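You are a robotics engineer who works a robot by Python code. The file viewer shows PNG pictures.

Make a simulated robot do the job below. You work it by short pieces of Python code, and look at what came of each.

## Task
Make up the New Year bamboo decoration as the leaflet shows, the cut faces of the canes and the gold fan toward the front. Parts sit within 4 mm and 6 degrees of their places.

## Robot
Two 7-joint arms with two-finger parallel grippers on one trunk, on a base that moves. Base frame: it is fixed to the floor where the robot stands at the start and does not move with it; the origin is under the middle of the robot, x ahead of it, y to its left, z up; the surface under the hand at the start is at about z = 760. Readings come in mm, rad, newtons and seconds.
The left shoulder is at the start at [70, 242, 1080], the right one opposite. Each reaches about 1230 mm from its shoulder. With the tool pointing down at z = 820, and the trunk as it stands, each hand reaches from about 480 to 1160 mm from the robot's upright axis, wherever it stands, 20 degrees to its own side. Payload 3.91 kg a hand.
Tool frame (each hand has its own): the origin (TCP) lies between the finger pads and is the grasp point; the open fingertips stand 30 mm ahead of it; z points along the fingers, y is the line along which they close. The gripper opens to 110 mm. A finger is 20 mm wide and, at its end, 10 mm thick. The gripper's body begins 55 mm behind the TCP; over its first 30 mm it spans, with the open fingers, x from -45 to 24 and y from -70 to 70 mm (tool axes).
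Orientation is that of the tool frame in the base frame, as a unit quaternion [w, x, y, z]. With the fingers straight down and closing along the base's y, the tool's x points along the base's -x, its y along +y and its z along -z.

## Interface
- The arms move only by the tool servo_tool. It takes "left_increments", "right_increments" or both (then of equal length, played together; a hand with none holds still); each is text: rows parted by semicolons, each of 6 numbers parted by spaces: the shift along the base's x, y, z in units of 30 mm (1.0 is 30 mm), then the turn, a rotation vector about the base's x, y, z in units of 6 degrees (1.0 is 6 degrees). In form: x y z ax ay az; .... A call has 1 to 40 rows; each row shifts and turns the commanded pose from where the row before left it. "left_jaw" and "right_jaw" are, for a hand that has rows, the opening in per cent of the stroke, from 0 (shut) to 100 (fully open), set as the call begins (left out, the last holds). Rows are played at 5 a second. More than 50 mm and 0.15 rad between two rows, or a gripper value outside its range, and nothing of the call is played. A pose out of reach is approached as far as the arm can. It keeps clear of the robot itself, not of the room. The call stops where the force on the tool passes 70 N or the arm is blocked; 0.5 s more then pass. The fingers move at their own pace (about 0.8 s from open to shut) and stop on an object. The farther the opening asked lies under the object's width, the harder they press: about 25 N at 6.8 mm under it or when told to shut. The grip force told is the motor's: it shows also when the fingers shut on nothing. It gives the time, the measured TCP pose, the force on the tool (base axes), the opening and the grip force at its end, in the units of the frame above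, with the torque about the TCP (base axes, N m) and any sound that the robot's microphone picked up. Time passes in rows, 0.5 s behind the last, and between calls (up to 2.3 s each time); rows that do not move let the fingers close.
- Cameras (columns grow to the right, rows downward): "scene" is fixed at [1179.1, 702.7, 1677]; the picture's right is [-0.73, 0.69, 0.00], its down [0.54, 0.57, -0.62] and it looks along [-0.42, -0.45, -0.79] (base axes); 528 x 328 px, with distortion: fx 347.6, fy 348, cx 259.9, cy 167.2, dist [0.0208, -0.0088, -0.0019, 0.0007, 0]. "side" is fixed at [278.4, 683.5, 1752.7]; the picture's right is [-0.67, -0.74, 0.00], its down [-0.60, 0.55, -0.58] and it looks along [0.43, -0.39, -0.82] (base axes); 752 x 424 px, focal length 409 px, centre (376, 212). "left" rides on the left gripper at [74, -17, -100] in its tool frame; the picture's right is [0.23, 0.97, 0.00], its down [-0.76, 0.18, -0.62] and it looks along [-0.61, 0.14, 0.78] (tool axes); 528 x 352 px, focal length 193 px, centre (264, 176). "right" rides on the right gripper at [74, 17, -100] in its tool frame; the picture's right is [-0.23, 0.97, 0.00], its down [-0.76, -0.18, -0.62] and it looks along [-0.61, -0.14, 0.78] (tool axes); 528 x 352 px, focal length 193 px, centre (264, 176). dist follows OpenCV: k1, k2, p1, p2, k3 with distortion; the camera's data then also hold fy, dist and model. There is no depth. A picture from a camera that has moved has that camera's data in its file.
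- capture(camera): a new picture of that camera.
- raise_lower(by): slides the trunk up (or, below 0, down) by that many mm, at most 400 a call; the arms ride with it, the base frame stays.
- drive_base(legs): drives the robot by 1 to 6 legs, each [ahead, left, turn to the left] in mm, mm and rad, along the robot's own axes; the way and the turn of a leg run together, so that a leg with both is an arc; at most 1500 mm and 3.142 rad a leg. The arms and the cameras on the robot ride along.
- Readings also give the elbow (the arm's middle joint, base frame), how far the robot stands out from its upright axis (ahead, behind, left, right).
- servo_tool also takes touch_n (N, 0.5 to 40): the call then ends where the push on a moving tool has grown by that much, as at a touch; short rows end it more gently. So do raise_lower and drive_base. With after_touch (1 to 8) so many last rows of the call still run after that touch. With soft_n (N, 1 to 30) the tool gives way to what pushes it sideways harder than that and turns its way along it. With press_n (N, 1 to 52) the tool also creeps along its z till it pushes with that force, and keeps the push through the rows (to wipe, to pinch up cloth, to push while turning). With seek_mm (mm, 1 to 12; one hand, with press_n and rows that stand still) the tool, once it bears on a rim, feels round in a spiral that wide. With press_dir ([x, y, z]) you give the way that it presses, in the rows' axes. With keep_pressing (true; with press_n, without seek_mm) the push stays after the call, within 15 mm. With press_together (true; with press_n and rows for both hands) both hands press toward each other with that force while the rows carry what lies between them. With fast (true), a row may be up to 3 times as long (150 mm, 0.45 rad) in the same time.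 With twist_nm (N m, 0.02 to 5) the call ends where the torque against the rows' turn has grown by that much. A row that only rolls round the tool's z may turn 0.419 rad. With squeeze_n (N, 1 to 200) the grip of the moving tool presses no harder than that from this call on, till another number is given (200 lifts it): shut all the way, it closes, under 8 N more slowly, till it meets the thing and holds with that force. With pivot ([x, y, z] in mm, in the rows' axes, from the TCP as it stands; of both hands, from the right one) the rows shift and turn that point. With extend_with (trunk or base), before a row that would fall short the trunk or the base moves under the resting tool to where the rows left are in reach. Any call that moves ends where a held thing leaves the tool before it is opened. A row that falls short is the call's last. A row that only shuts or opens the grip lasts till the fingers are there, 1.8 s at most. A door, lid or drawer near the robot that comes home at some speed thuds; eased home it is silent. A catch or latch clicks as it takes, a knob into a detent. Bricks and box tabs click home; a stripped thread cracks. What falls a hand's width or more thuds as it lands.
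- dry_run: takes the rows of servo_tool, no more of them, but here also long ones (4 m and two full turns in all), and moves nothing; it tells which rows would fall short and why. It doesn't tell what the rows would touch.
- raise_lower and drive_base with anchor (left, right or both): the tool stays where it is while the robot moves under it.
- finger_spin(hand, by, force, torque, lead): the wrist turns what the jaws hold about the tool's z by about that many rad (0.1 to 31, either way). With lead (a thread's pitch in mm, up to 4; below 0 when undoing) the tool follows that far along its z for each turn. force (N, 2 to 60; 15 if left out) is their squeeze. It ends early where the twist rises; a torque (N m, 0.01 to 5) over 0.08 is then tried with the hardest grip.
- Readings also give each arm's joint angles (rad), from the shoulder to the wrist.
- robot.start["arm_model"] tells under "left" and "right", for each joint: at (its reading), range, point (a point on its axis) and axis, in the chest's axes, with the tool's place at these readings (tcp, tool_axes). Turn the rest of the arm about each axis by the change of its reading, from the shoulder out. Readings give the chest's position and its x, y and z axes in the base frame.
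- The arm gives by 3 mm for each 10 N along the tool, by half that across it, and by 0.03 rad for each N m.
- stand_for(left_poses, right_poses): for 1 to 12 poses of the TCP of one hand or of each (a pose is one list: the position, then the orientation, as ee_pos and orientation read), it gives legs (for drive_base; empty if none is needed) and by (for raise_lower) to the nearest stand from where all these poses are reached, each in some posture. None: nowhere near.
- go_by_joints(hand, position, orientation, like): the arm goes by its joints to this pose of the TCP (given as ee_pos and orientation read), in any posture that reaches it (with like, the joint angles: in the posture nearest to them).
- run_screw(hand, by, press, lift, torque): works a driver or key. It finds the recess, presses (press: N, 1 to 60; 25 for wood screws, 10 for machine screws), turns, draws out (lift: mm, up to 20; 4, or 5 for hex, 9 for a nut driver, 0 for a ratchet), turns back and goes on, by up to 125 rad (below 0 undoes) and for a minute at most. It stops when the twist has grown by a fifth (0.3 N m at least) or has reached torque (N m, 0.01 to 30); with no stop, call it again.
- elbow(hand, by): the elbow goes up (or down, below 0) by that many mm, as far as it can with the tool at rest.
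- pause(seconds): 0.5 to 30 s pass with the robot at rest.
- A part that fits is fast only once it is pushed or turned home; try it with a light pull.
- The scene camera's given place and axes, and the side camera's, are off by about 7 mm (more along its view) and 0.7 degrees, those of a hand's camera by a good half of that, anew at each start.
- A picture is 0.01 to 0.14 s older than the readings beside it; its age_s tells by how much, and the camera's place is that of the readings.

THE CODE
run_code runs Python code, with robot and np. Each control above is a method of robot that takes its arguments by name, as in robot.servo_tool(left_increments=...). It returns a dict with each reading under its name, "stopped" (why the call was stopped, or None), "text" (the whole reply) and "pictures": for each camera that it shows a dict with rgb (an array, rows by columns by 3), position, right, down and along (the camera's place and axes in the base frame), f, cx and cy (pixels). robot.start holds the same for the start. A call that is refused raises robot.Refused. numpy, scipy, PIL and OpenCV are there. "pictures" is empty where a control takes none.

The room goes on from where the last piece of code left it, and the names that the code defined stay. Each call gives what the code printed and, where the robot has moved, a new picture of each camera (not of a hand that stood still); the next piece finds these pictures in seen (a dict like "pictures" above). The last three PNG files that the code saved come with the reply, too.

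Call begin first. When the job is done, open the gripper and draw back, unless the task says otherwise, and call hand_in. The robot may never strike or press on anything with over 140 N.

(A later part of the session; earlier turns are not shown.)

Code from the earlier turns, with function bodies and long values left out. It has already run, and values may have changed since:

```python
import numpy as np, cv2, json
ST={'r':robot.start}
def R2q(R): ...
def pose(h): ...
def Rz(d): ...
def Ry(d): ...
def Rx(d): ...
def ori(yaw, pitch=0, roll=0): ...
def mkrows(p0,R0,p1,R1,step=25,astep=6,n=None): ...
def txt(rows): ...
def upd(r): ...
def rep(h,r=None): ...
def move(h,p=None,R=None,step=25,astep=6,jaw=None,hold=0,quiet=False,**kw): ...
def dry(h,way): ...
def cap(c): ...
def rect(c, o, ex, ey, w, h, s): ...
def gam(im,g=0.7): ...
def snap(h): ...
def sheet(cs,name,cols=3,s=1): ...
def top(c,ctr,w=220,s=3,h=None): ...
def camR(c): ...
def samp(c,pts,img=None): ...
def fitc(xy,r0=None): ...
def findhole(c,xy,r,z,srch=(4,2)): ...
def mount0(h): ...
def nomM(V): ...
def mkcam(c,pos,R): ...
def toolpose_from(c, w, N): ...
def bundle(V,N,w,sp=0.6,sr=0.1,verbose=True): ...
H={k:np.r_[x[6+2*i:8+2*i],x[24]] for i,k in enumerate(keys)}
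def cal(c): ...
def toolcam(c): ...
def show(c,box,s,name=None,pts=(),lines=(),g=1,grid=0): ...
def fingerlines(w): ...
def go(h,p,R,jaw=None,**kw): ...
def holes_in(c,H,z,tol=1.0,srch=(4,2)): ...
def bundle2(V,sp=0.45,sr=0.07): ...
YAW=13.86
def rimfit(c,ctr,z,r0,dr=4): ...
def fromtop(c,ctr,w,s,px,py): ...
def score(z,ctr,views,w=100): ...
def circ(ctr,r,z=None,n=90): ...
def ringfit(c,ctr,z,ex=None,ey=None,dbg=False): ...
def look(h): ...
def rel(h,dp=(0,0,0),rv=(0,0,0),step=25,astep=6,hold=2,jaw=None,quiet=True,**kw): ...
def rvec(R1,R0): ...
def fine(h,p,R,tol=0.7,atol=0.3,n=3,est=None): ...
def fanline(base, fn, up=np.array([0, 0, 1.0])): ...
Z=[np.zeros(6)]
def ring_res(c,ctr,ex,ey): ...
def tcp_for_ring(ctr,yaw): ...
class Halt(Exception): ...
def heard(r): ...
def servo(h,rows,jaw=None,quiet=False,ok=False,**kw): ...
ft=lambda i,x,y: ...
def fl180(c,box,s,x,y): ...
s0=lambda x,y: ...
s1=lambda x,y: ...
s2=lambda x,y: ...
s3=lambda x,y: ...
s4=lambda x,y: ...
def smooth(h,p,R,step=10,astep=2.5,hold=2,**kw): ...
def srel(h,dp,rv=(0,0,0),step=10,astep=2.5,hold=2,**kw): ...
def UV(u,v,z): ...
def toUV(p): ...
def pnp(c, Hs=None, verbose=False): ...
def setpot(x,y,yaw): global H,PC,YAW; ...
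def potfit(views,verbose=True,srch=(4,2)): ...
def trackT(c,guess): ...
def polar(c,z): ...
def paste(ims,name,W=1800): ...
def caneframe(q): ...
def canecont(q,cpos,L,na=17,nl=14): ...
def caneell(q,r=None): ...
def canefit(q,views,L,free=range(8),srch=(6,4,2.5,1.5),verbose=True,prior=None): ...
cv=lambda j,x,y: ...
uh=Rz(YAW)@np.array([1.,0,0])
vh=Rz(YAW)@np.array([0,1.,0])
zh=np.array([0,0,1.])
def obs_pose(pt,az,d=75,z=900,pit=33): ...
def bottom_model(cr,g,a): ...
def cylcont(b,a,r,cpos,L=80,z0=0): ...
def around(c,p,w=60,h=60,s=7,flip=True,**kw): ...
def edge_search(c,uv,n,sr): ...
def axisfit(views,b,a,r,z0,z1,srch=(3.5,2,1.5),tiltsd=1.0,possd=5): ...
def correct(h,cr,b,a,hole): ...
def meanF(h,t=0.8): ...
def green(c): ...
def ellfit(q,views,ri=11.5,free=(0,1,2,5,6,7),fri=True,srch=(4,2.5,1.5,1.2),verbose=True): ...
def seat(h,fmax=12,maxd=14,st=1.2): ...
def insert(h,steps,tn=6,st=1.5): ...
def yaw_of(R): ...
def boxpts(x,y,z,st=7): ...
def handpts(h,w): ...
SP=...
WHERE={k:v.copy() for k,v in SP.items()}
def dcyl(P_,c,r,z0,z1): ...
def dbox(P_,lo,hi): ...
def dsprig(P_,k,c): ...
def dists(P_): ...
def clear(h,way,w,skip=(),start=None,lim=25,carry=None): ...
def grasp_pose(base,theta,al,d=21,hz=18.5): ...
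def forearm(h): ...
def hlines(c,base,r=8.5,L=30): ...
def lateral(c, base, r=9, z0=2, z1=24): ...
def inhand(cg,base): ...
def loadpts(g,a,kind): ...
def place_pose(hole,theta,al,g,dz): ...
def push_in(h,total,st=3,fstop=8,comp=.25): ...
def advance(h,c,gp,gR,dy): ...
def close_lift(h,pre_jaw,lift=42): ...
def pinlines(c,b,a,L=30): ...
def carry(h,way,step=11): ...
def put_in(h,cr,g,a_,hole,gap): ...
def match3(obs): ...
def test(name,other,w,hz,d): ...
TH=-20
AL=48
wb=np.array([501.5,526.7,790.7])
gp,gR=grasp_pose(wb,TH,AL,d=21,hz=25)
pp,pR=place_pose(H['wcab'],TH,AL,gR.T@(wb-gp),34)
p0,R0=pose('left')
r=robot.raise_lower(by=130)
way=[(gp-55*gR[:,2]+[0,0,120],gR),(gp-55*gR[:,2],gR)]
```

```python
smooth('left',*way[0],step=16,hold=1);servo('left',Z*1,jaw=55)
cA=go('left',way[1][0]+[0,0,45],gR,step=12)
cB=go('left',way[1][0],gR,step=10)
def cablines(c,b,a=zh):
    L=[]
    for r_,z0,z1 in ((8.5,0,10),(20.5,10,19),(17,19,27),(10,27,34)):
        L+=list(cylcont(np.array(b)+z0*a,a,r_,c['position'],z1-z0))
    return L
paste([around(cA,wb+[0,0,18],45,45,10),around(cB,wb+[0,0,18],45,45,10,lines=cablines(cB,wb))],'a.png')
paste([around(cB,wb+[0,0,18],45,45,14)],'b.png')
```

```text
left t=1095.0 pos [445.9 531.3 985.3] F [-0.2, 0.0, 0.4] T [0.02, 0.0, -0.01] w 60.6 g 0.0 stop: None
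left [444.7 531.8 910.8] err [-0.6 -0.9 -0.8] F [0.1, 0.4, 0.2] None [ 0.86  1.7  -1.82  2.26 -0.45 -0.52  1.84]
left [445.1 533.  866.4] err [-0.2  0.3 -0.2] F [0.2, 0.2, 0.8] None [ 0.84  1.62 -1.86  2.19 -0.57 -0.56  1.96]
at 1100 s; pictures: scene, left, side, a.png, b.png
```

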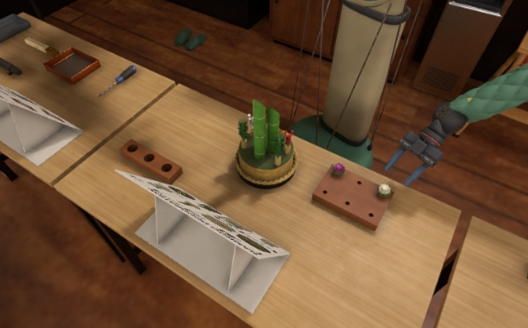

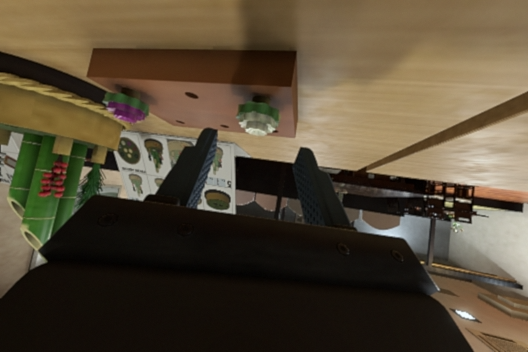

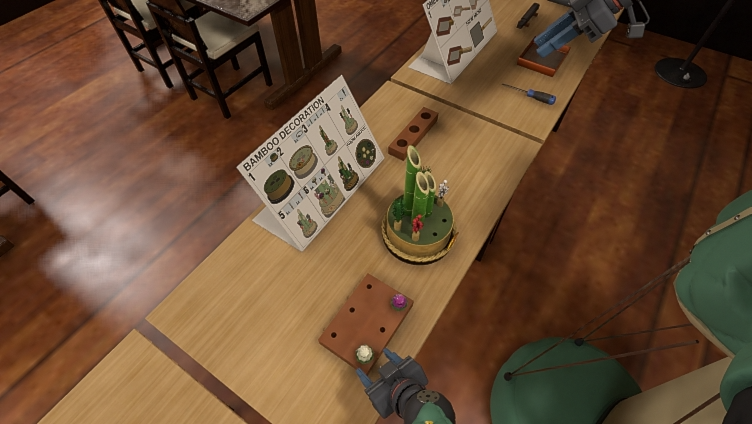

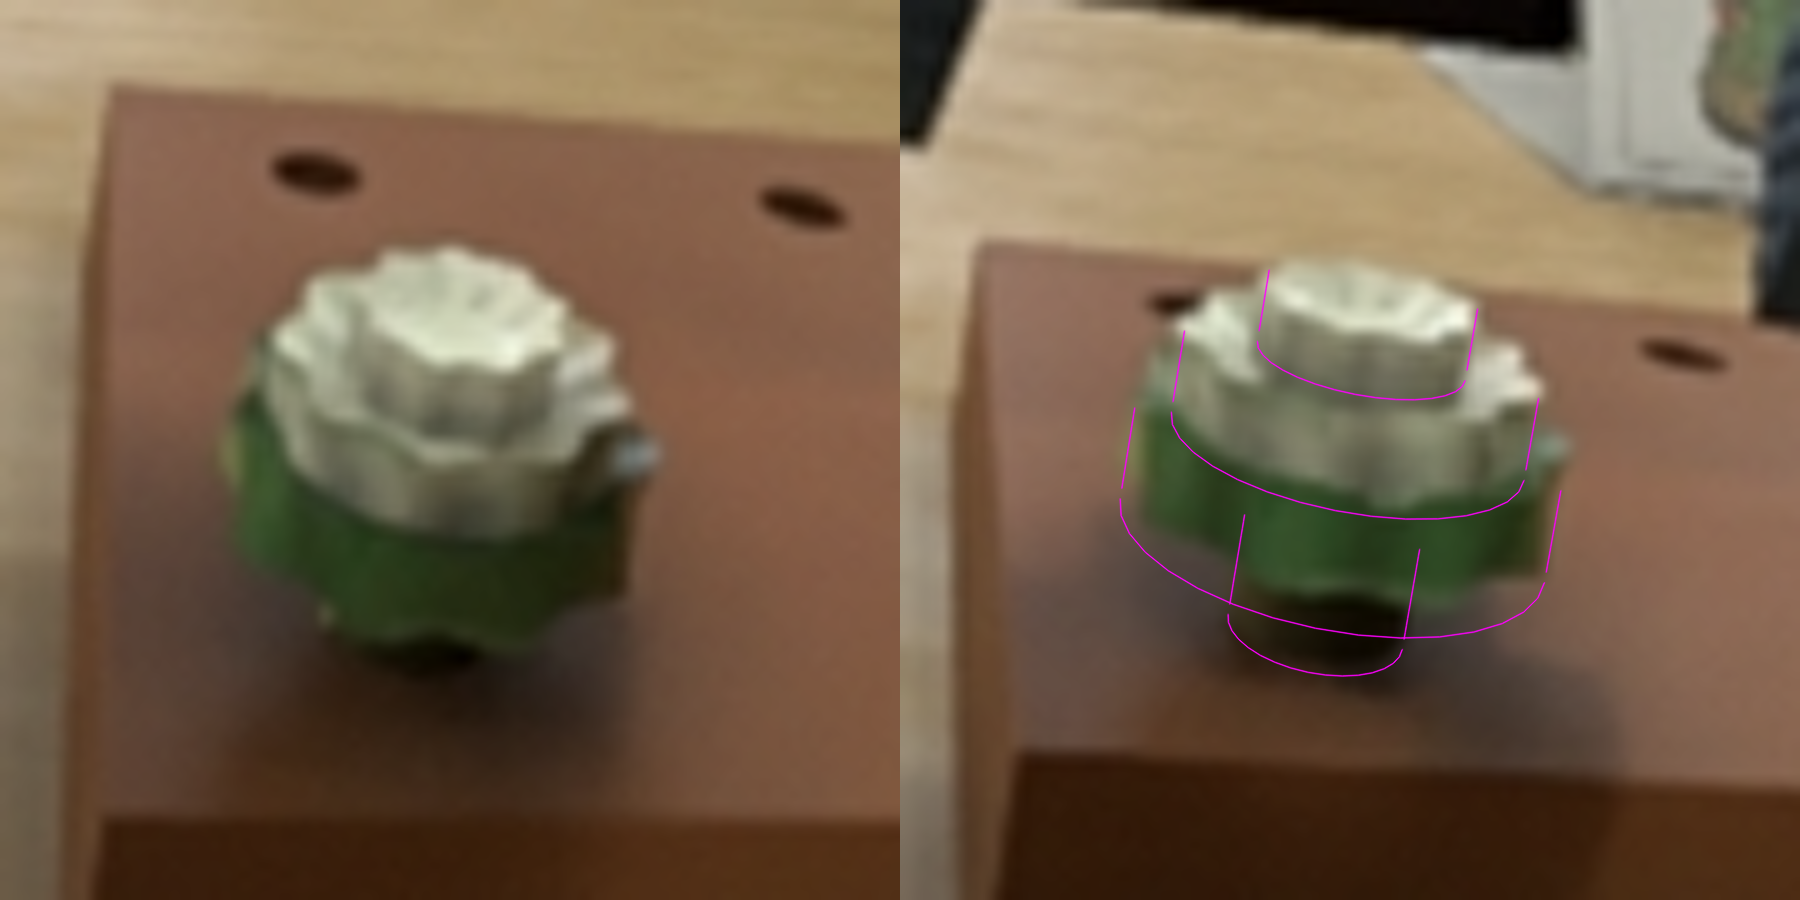

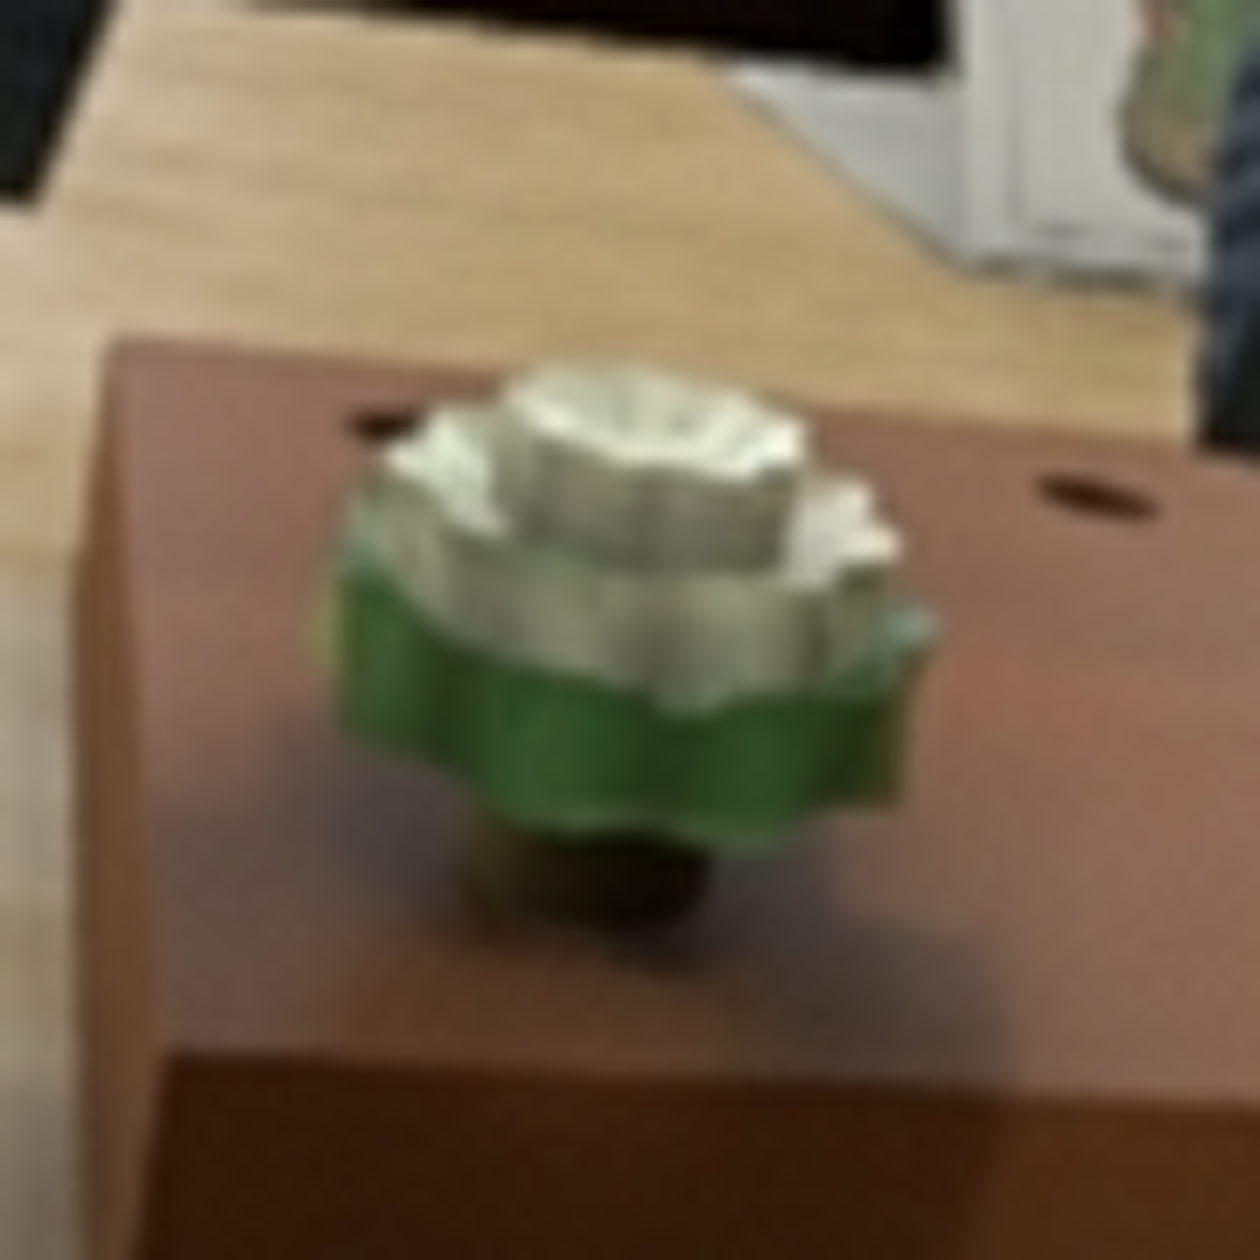

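```python
pb=np.array([537.5,381.6,790.7])
p2,R2=grasp_pose(wb,-80,52,d=21,hz=12);p2=p2-70*R2[:,2]
p3,R3=grasp_pose(wb,-20,52,d=21,hz=5);p3=p3-72*R3[:,2]
p4,R4=grasp_pose(pb,-80,52,d=21,hz=35);p4=p4-70*R4[:,2]
p5,R5=grasp_pose(pb,-20,52,d=21,hz=5);p5=p5-72*R5[:,2]
w2=[(p2+[0,0,20],R2),(p2,R2)]
print(clear('left',w2+[(p2+[0,0,20],R2),(p3+[0,0,20],R3),(p3,R3),(p5,R5)],60,start=pose('left')))
print(dry('left',w2+[(p2+[0,0,20],R2),(p3+[0,0,20],R3),(p3,R3),(p5,R5)]))
```

```text
{('finger', 'wcab'): 14.1}
left hand would fall short: row 3, 4, 5, 6 (row 3: joint 1, 7 at its end (1 is at the shoulder); short by 24.0 mm and 0.349 rad; another posture of the arm reaches the last pose; with extend_with the robot looks for a place from which the rows are in reach)
None
at 1100 s; pictures: scene, side
```

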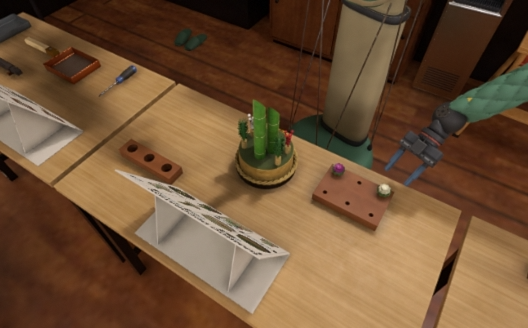

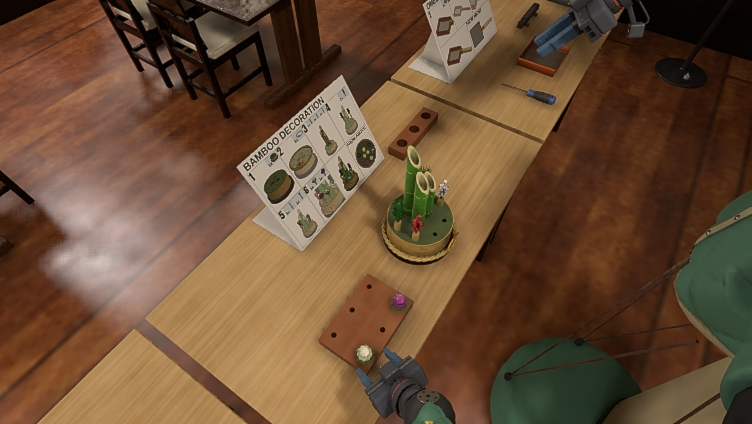

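```python
pv_=[p3-10*uh+70*vh,p3-10*uh,p3-10*uh-75*vh,p3-10*uh-149*vh+[0,0,0],p3-30*uh-210*vh+[0,0,20]]
ww=[(p3+[0,0,20],R3)]+[(p,R3) for p in pv_]
print(clear('left',ww,60,start=pose('left'),lim=35))
print(dry('left',ww))
```

```text
{('finger', 'wcab'): 22.2}
every row is in reach
None
at 1100 s; pictures: scene, side
```

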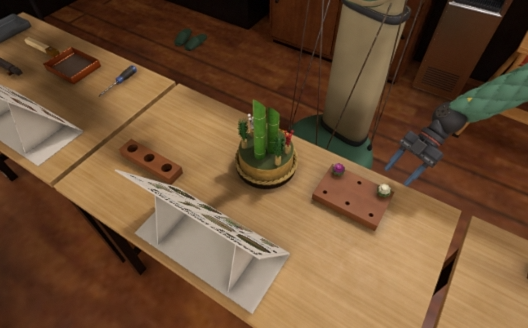

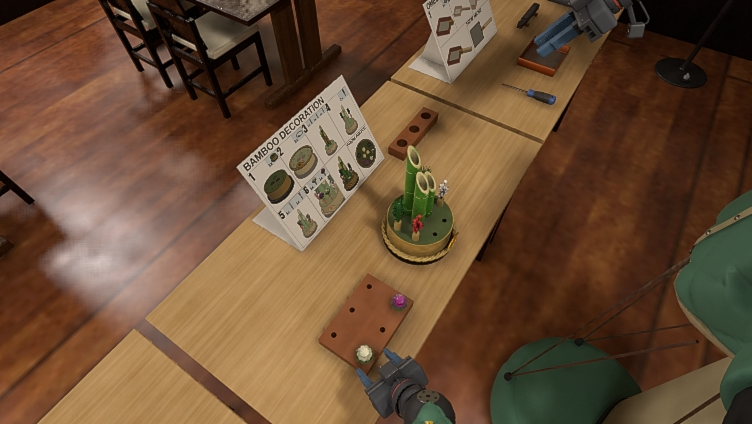

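```python
smooth('left',*ww[0],step=10,hold=1)
CV=[go('left',p,R3,step=12) for p in pv_]
def cablines(c,b,a=zh):
    L=[]
    for r_,z0,z1 in ((8.5,0,12),(20,12,21),(17,21,29),(10,29,35)):
        L+=list(cylcont(np.array(b)+z0*a,a,r_,c['position'],z1-z0))
    return L
paste([around(c,wb+[0,0,18],42,42,7,lines=cablines(c,wb)) for c in CV[:3]],'a.png')
paste([around(c,pb+[0,0,18],42,42,7,lines=cablines(c,pb)) for c in CV[2:]],'b.png')
```

```text
left [401.6 601.6 852.4] err [-0.6  1.5 -0.6] F [0.0, -0.2, 0.7] None [ 0.8   1.69 -1.93  2.1  -1.03 -0.55  2.37]
left [416.9 533.6 852.2] err [-2.   1.5 -0.8] F [0.1, -0.9, -0.6] None [ 0.78  1.62 -1.9   2.18 -0.84 -0.64  2.18]
left [440.  457.7 854.8] err [ 3.1 -1.6  1.8] F [0.4, -0.1, 0.3] None [ 0.77  1.51 -1.86  2.25 -0.65 -0.77  1.98]
left [453.3 385.7 852.2] err [-1.3 -1.8 -0.8] F [-0.3, -0.2, 0.9] None [ 0.87  1.39 -1.96  2.3  -0.55 -0.92  1.9 ]
left [450.2 323.9 873.7] err [0.4 0.4 0.7] F [-0.2, -0.3, -0.3] None [ 0.86  1.3  -1.93  2.38 -0.46 -1.06  1.8 ]
at 1113 s; pictures: scene, left, side, a.png, b.png
```

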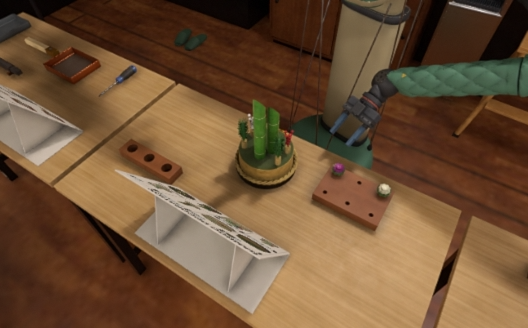

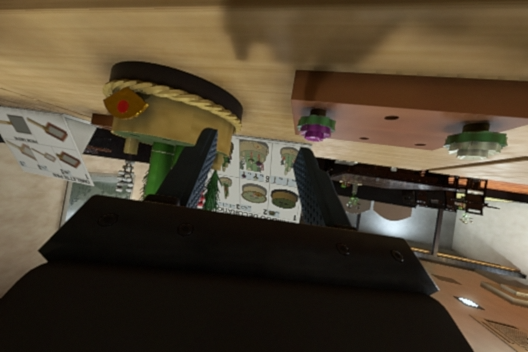

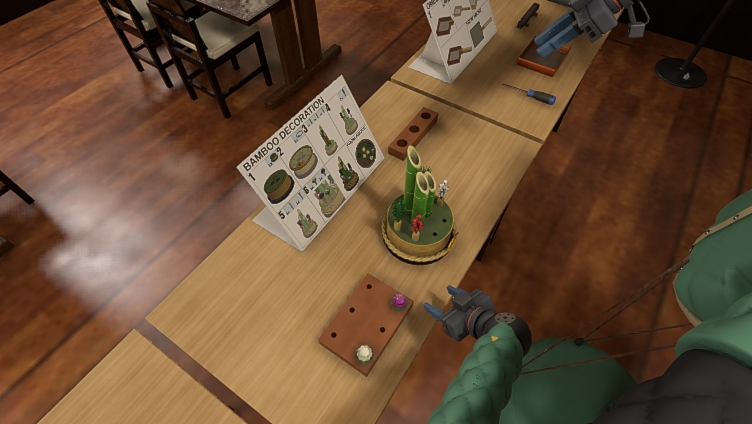

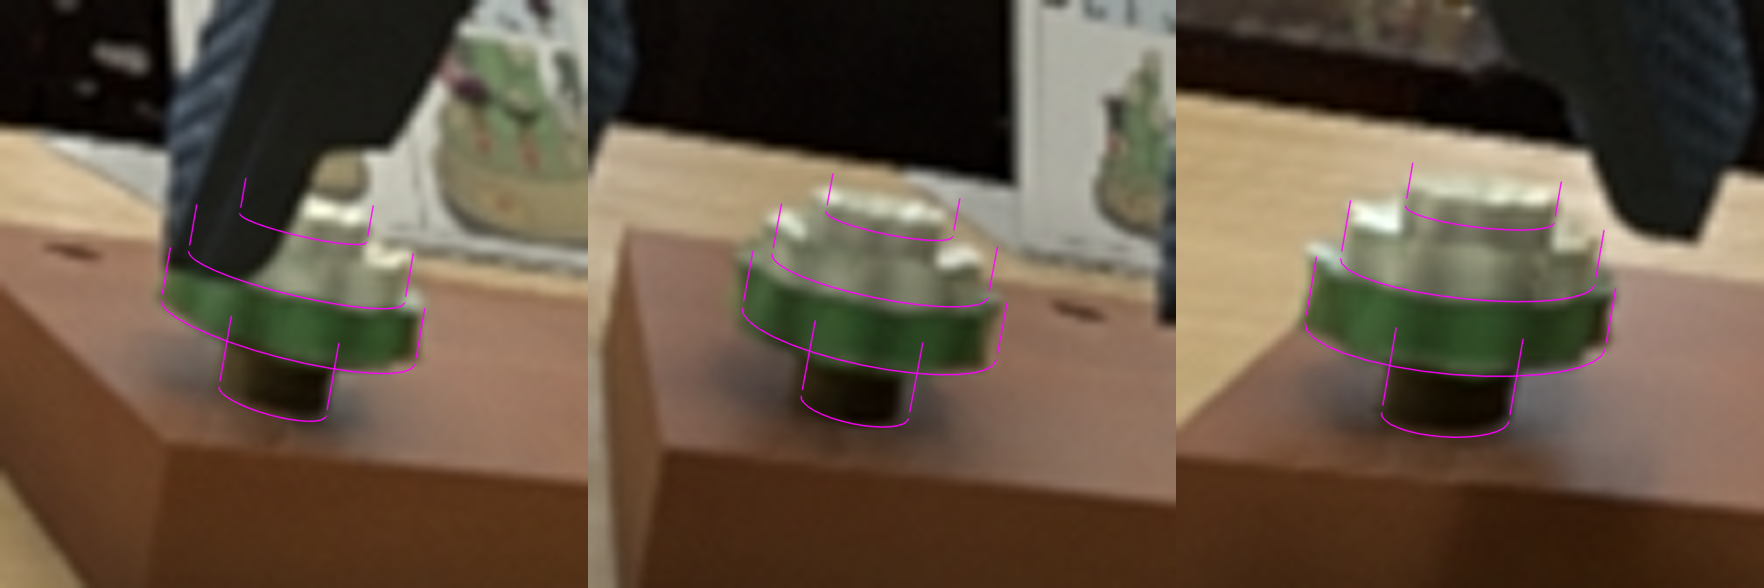

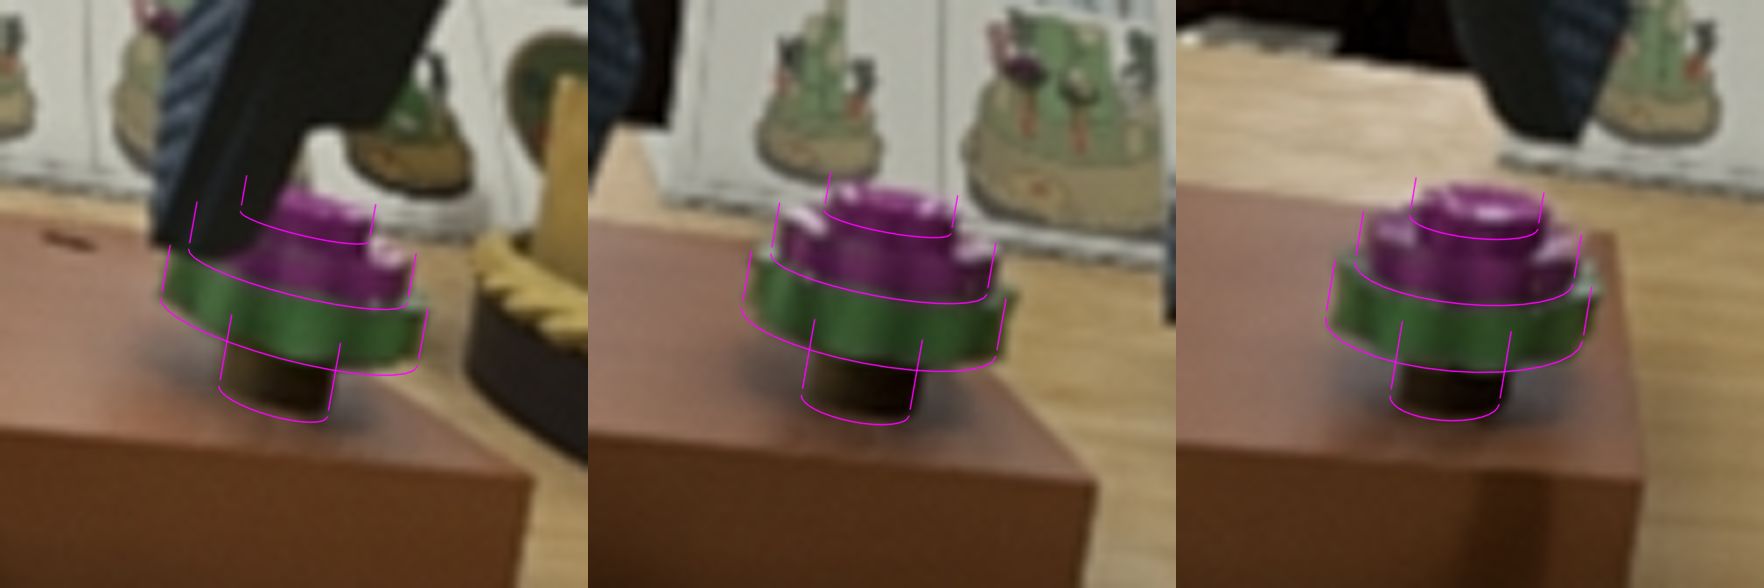

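```python
wb2,_,_=axisfit(CV[:4],wb,zh,8.5,1,7,srch=(2.5,1.5,1.2),tiltsd=.1,possd=4)
pb2,_,_=axisfit(CV[1:],pb,zh,8.5,1,7,srch=(2.5,1.5,1.2),tiltsd=.1,possd=4)
print(wb2,pb2,toUV(wb2),toUV(pb2),{k:toUV(np.r_[v[:2],0]).round(1) for k,v in SP.items()})
TH=-20;AL=48
gp,gR=grasp_pose(wb2,TH,AL,d=20,hz=22)
way=[(pose('left')[0]+[0,0,20],R3),(gp-50*gR[:,2]+[-15,0,30],gR),(gp-42*gR[:,2],gR)]
print(clear('left',way,60,start=pose('left')), clear('left',[way[-1],(gp,gR)],56))
print(dry('left',way+[(gp,gR)]))
```

```text
axisfit [ 1.13  0.05 -0.    0.    8.7 ] [28, 7, 28, 28] 0.27
axisfit [ 2.62 -0.86  0.01  0.    8.61] [26, 28, 28, 27] 0.2
[502.634 526.753 790.7  ] [540.123 380.735 790.7  ] [614.088 391.16  790.7  ] [615.543 240.414 790.7  ] {'pineA': array([702. , 239.5,   0. ]), 'pineB': array([702.9, 316.8,   0. ]), 'berry': array([702.9, 391.8,   0. ]), 'plum': array([612.8, 316.3,   0. ]), 'pcab': array([613.2, 241.9,   0. ]), 'wcab': array([613. , 391.4,   0. ])}
{('finger', 'wcab'): 17.7} {('finger', 'wcab'): 5.8, ('finger', 'rack'): 9.0}
every row is in reach
None
at 1113 s; pictures: scene, side
```

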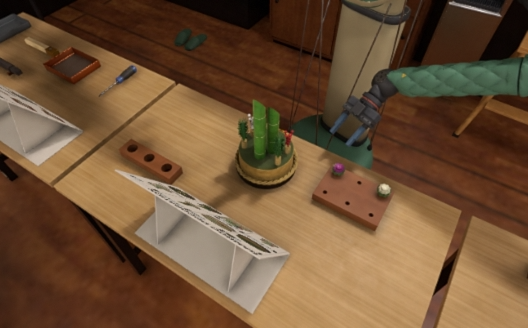

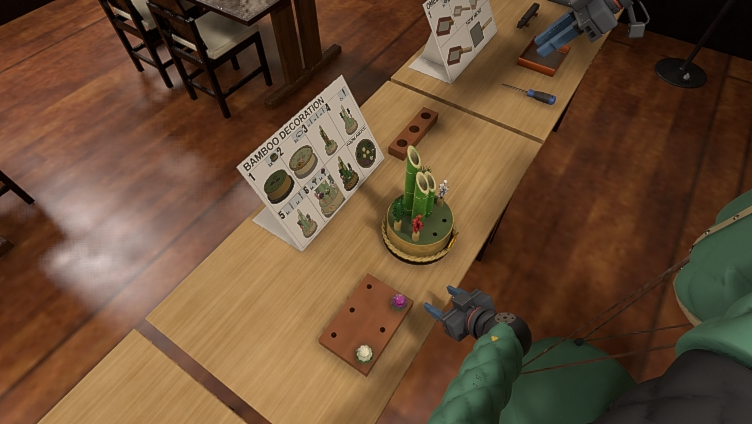

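```python
wb=UV(613.8,391.3,790.7);pb=UV(614.2,240.7,790.7);WHERE['wcab']=wb;WHERE['pcab']=pb
gp,gR=grasp_pose(wb,TH,AL,d=20,hz=22)
for p,R in way[:2]: smooth('left',p,R,step=14,hold=1)
move('left',gp-42*gR[:,2],gR,jaw=50,step=8,hold=3,quiet=True)
c=fine('left',gp-42*gR[:,2],gR,n=2)
advance('left',c,gp,gR,(wb-c['p'])@gR[:,1])
c=look('left');dy,b_=lateral(c,wb,8.5,1,9);print(dy,b_,c['p']-gp,rvec(gR,c['R']))
paste([around(c,wb+[0,0,18],70,60,7,lines=cablines(c,wb)),around(c,wb+[0,0,18],60,60,7)],'a.png')
```

```text
fine left at [455.8 531.1 854.5] err [ 0.76  0.68 -0.35] [-0.39 -0.12  0.09] it 2
axisfit [-0.24  0.43 -0.   -0.01  8.61] [26] 0.09
-0.6437137184999947 [502.086 527.25  790.7  ] [0.086 1.047 1.008] [-0.032  0.119  0.069]
at 1127 s; pictures: scene, left, side, a.png
```

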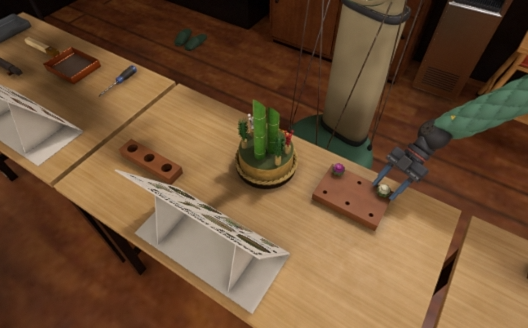

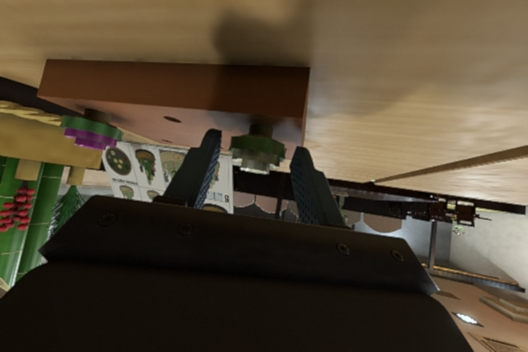

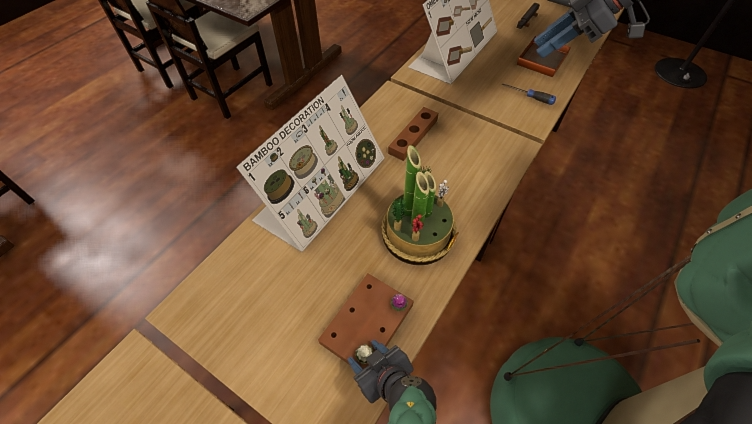

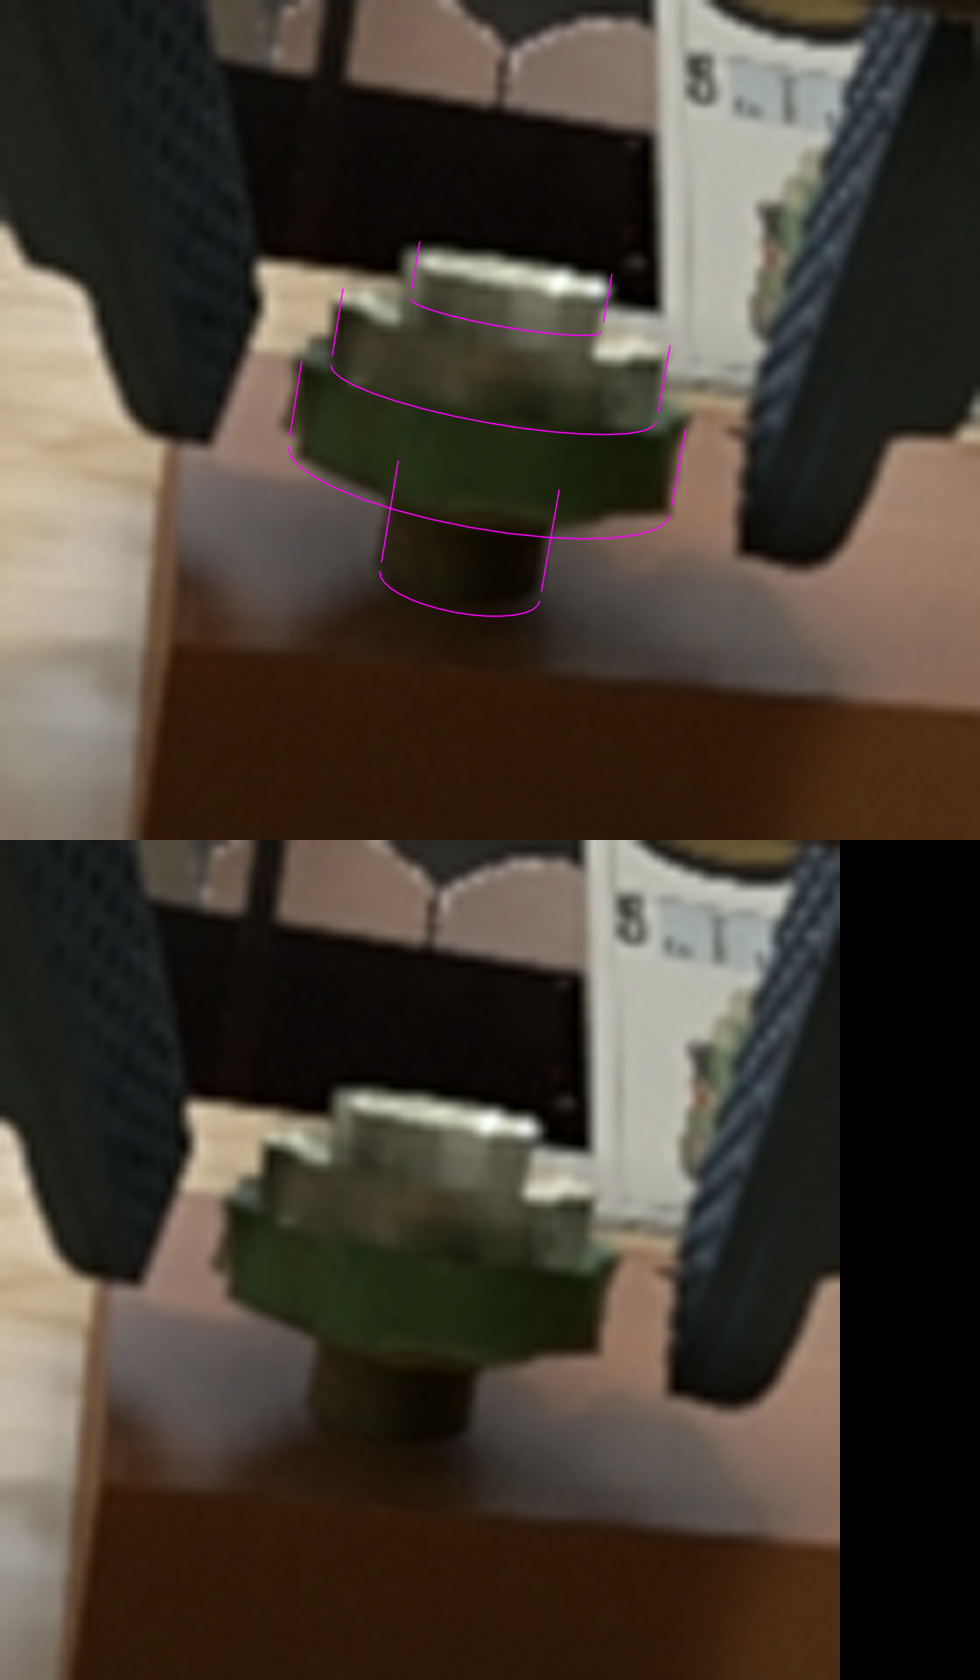

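```python
rel('left',gR[:,1]*dy*.8-[0,0,0.8])
cg,c=close_lift('left',41)
gW,aW=inhand(cg,wb);print(gW,aW)
b,a=bottom_model(c,gW,aW)
def cabpin(c,b,a): return cablines(c,b,a)+[*cylcont(b-23*a,a,6,c['position'],23),circ(b-28*a,3)]
paste([around(cg,wb+[0,0,10],60,60,7,lines=cablines(cg,wb)),around(c,b,60,60,7,lines=cabpin(c,b,a)+[circ(wb,6)])],'a.png')
```

```text
left t=1129.2 pos [488.  529.3 825.1] F [-0.3, -0.1, 1.2] T [-0.04, 0.01, 0.01] w 45.5 g 0.2 stop: None
left t=1130.4 pos [486.5 527.5 825.2] F [0.2, -0.3, 2.4] T [0.0, 0.0, 0.02] w 37.8 g 24.9 stop: None
(array([ 0. , -0.6,  2.2]), array([ 0.02, -0.05,  0.01]))
left t=1135.1 pos [488.  528.  867.4] F [-0.3, 0.0, -1.0] T [-0.01, -0.02, -0.04] w 37.8 g 24.7 stop: None
[15.082  0.    34.976] [-0.743 -0.002 -0.669]
at 1136 s; pictures: scene, left, side, a.png
```

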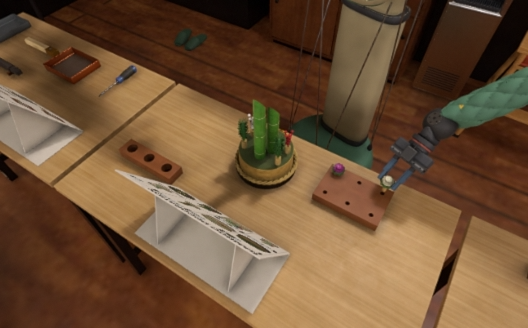

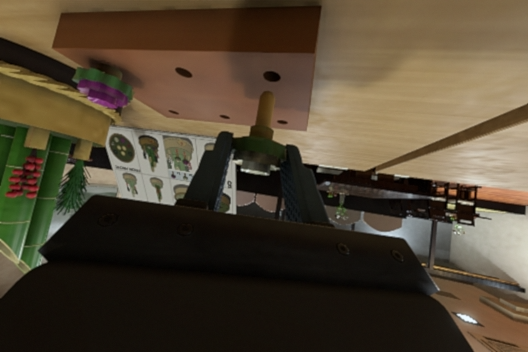

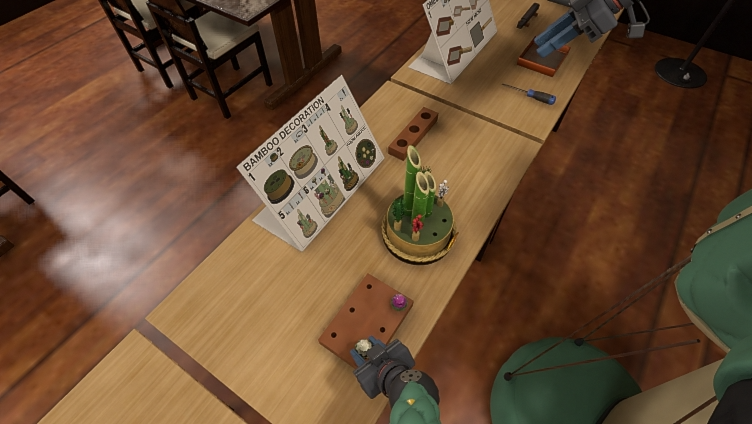

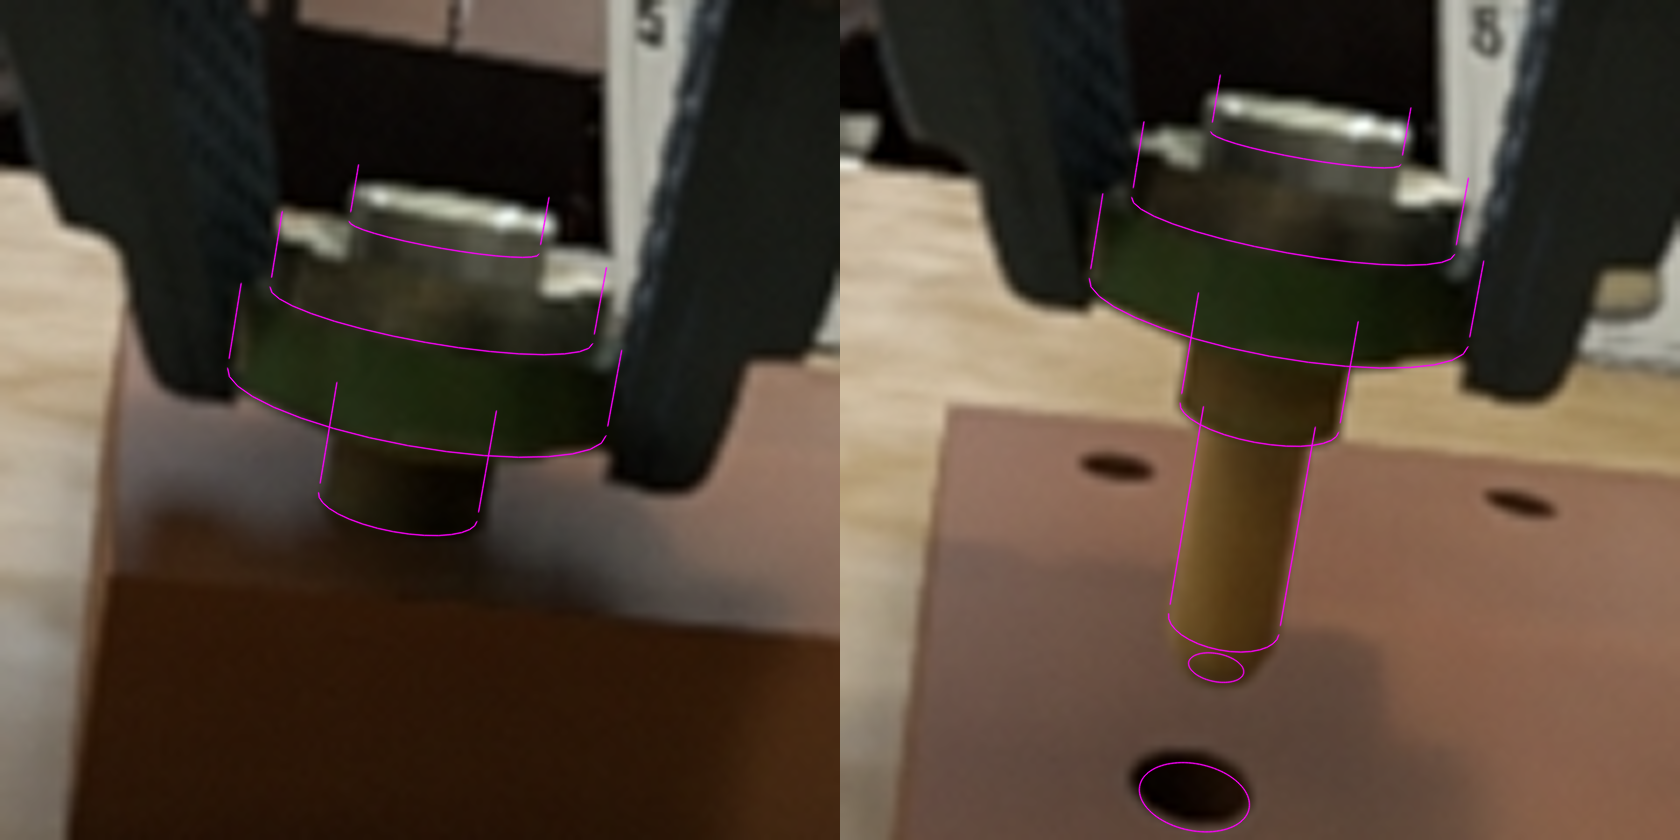

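```python
WHERE['wcab']=None
pp,pR=place_pose(H['wcab'],TH,AL,gW,34); ad=Rz(YAW+TH)@np.array([1.,0,0])
p0,R0=pose('left')
way=[(p0+[0,0,60],gR),(pp+[0,0,14]-55*ad,pR),(pp+[0,0,5],pR),(pp,pR)]
cl=clear('left',way,38,start=pose('left'),carry=loadpts(gW,aW,'cab'));print(cl)
print(clear('left',[(pp,pR),(pp-[0,0,34],pR)],48))
dry('left',way)
assert min(cl.values())>6
carry('left',way)
cr=fine('left',pp,pR,est=pnp,n=2)
b,a=bottom_model(cr,gW,aW);print(b,a,H['wcab'])
paste([around(cr,b,60,60,7,lines=cabpin(cr,b,a)+[circ(H['wcab'],6),circ(H['pcab'],6)]),around(cr,b,60,60,7)],'a.png')
```

```text
{('load', 'pot'): 8.0, ('load', 'plum'): 14.1, ('finger', 'plum'): 16.5, ('load', 'rack'): 17.2, ('load', 'caneS'): 17.3, ('finger', 'caneS'): 21.1}
{('finger', 'pot'): 7.1, ('finger', 'plum'): 16.5, ('finger', 'caneM'): 21.0, ('finger', 'caneS'): 21.1, ('body', 'berry'): 23.5}
every row is in reach
[487.8, 529.3, 928.5] 37.8 [0.901, 1.67, -1.761, 2.248, -0.258, -0.51, 1.696] {}
[540.4, 146.4, 924.1] 37.8 [0.972, 0.913, -1.785, 2.361, -0.052, -1.363, 1.637] {}
[596.2, 141.6, 918.4] 37.8 [1.012, 0.876, -1.765, 2.262, 0.009, -1.297, 1.616] {}
[593.1, 142.5, 913.0] 37.8 [1.004, 0.876, -1.761, 2.257, 0.009, -1.295, 1.625] {}
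fine left at [595.7 142.4 912.6] err [-0.18 -0.07 -0.17] [-0.25  0.01  0.07] it 2
[611.493 140.801 878.002] [-0.    -0.006  1.   ] [611.305 140.593 843.84 ]
at 1152 s; pictures: scene, left, side, a.png
```

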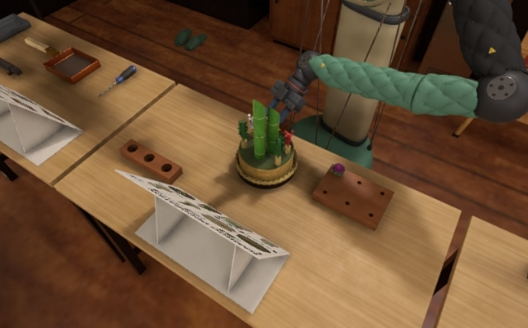

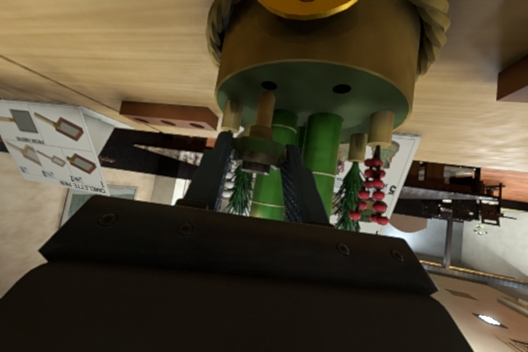

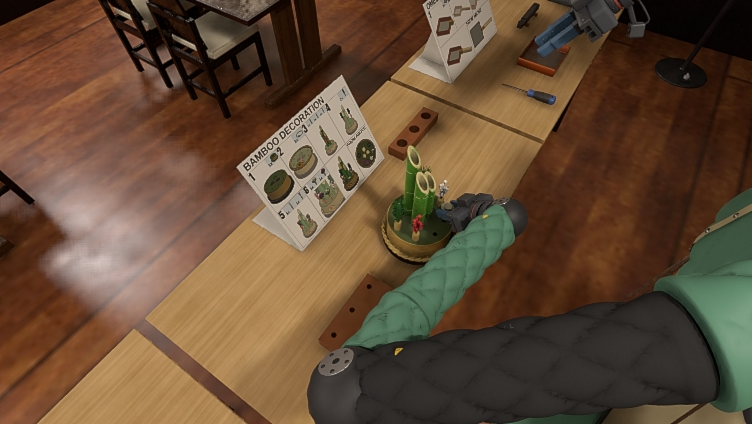

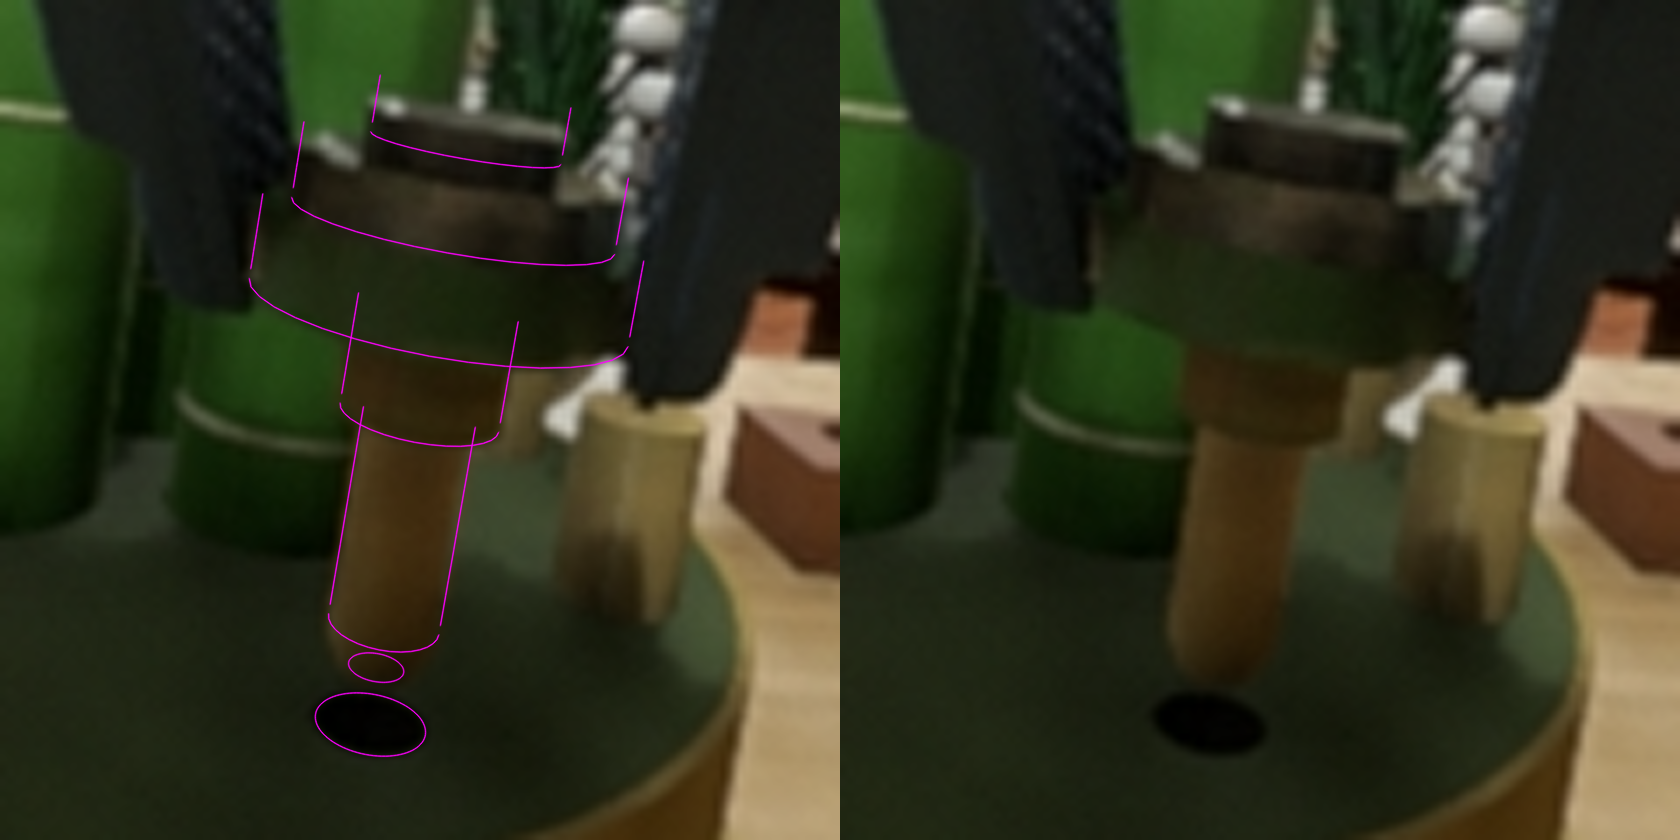

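```python
cr,b=put_in('left',cr,gW,aW,H['wcab'],34)
b,a=bottom_model(cr,gW,aW)
paste([around(cr,b+[0,0,10],60,60,7,lines=cablines(cr,b,a)+[circ(H['wcab'],8.5),circ(H['pcab'],6)]),around(cr,b+[0,0,10],60,60,7)],'a.png')
```

```text
correct [-0.18  0.01 -0.01] [-0.36  0.01  0.  ]
tip error [ 0.29 -0.63] base z 878.3
   3.5 [597.2, 142.4, 910.4] [ 0.1 -0.3  0.2] [0.03 0.01 0.  ]
   7.0 [598.1, 144.1, 904.7] [ 0.8  0.9 -0.1] [ 0.   -0.05 -0.01]
   10.5 [596.4, 141.7, 901.5] [1.1 0.4 0.2] [-0.01  0.01  0.  ]
   14.0 [596.0, 142.2, 897.7] [-0.4 -0.6 -0.3] [-0.02 -0.02  0.02]
   17.5 [597.4, 142.6, 894.7] [ 0.  -0.3  0.3] [-0.04 -0.03 -0.03]
   21.0 [597.0, 142.4, 891.3] [-0.4  0.3 -0.1] [ 0.02 -0.03 -0.02]
   24.5 [596.3, 143.0, 886.5] [-0.2 -0.1 -0.4] [ 0.03 -0.04 -0.04]
   28.0 [597.1, 142.2, 882.6] [-0.1  1.5 -1.1] [0.03 0.02 0.03]
   31.5 [597.1, 143.2, 880.4] [1.2 1.1 0.3] [ 0.03 -0.04  0.01]
   32.0 [596.4, 141.8, 878.0] [ 0.   1.8 -0.5] [0.05 0.04 0.01]
   1.2 [596.8, 142.2, 877.3] [0.5 0.  2.7] [ 0.06 -0.03  0.01]
   2.4 [596.9, 142.2, 877.2] [-2.8  0.8  9.2] [ 0.07 -0.01  0.01]
  unloaded [ 0.   2.1 -0.2] [0.06 0.05 0.04]
True [612.881 140.562 844.229] [0.    0.005 1.   ]
at 1177 s; pictures: scene, left, side, a.png
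```

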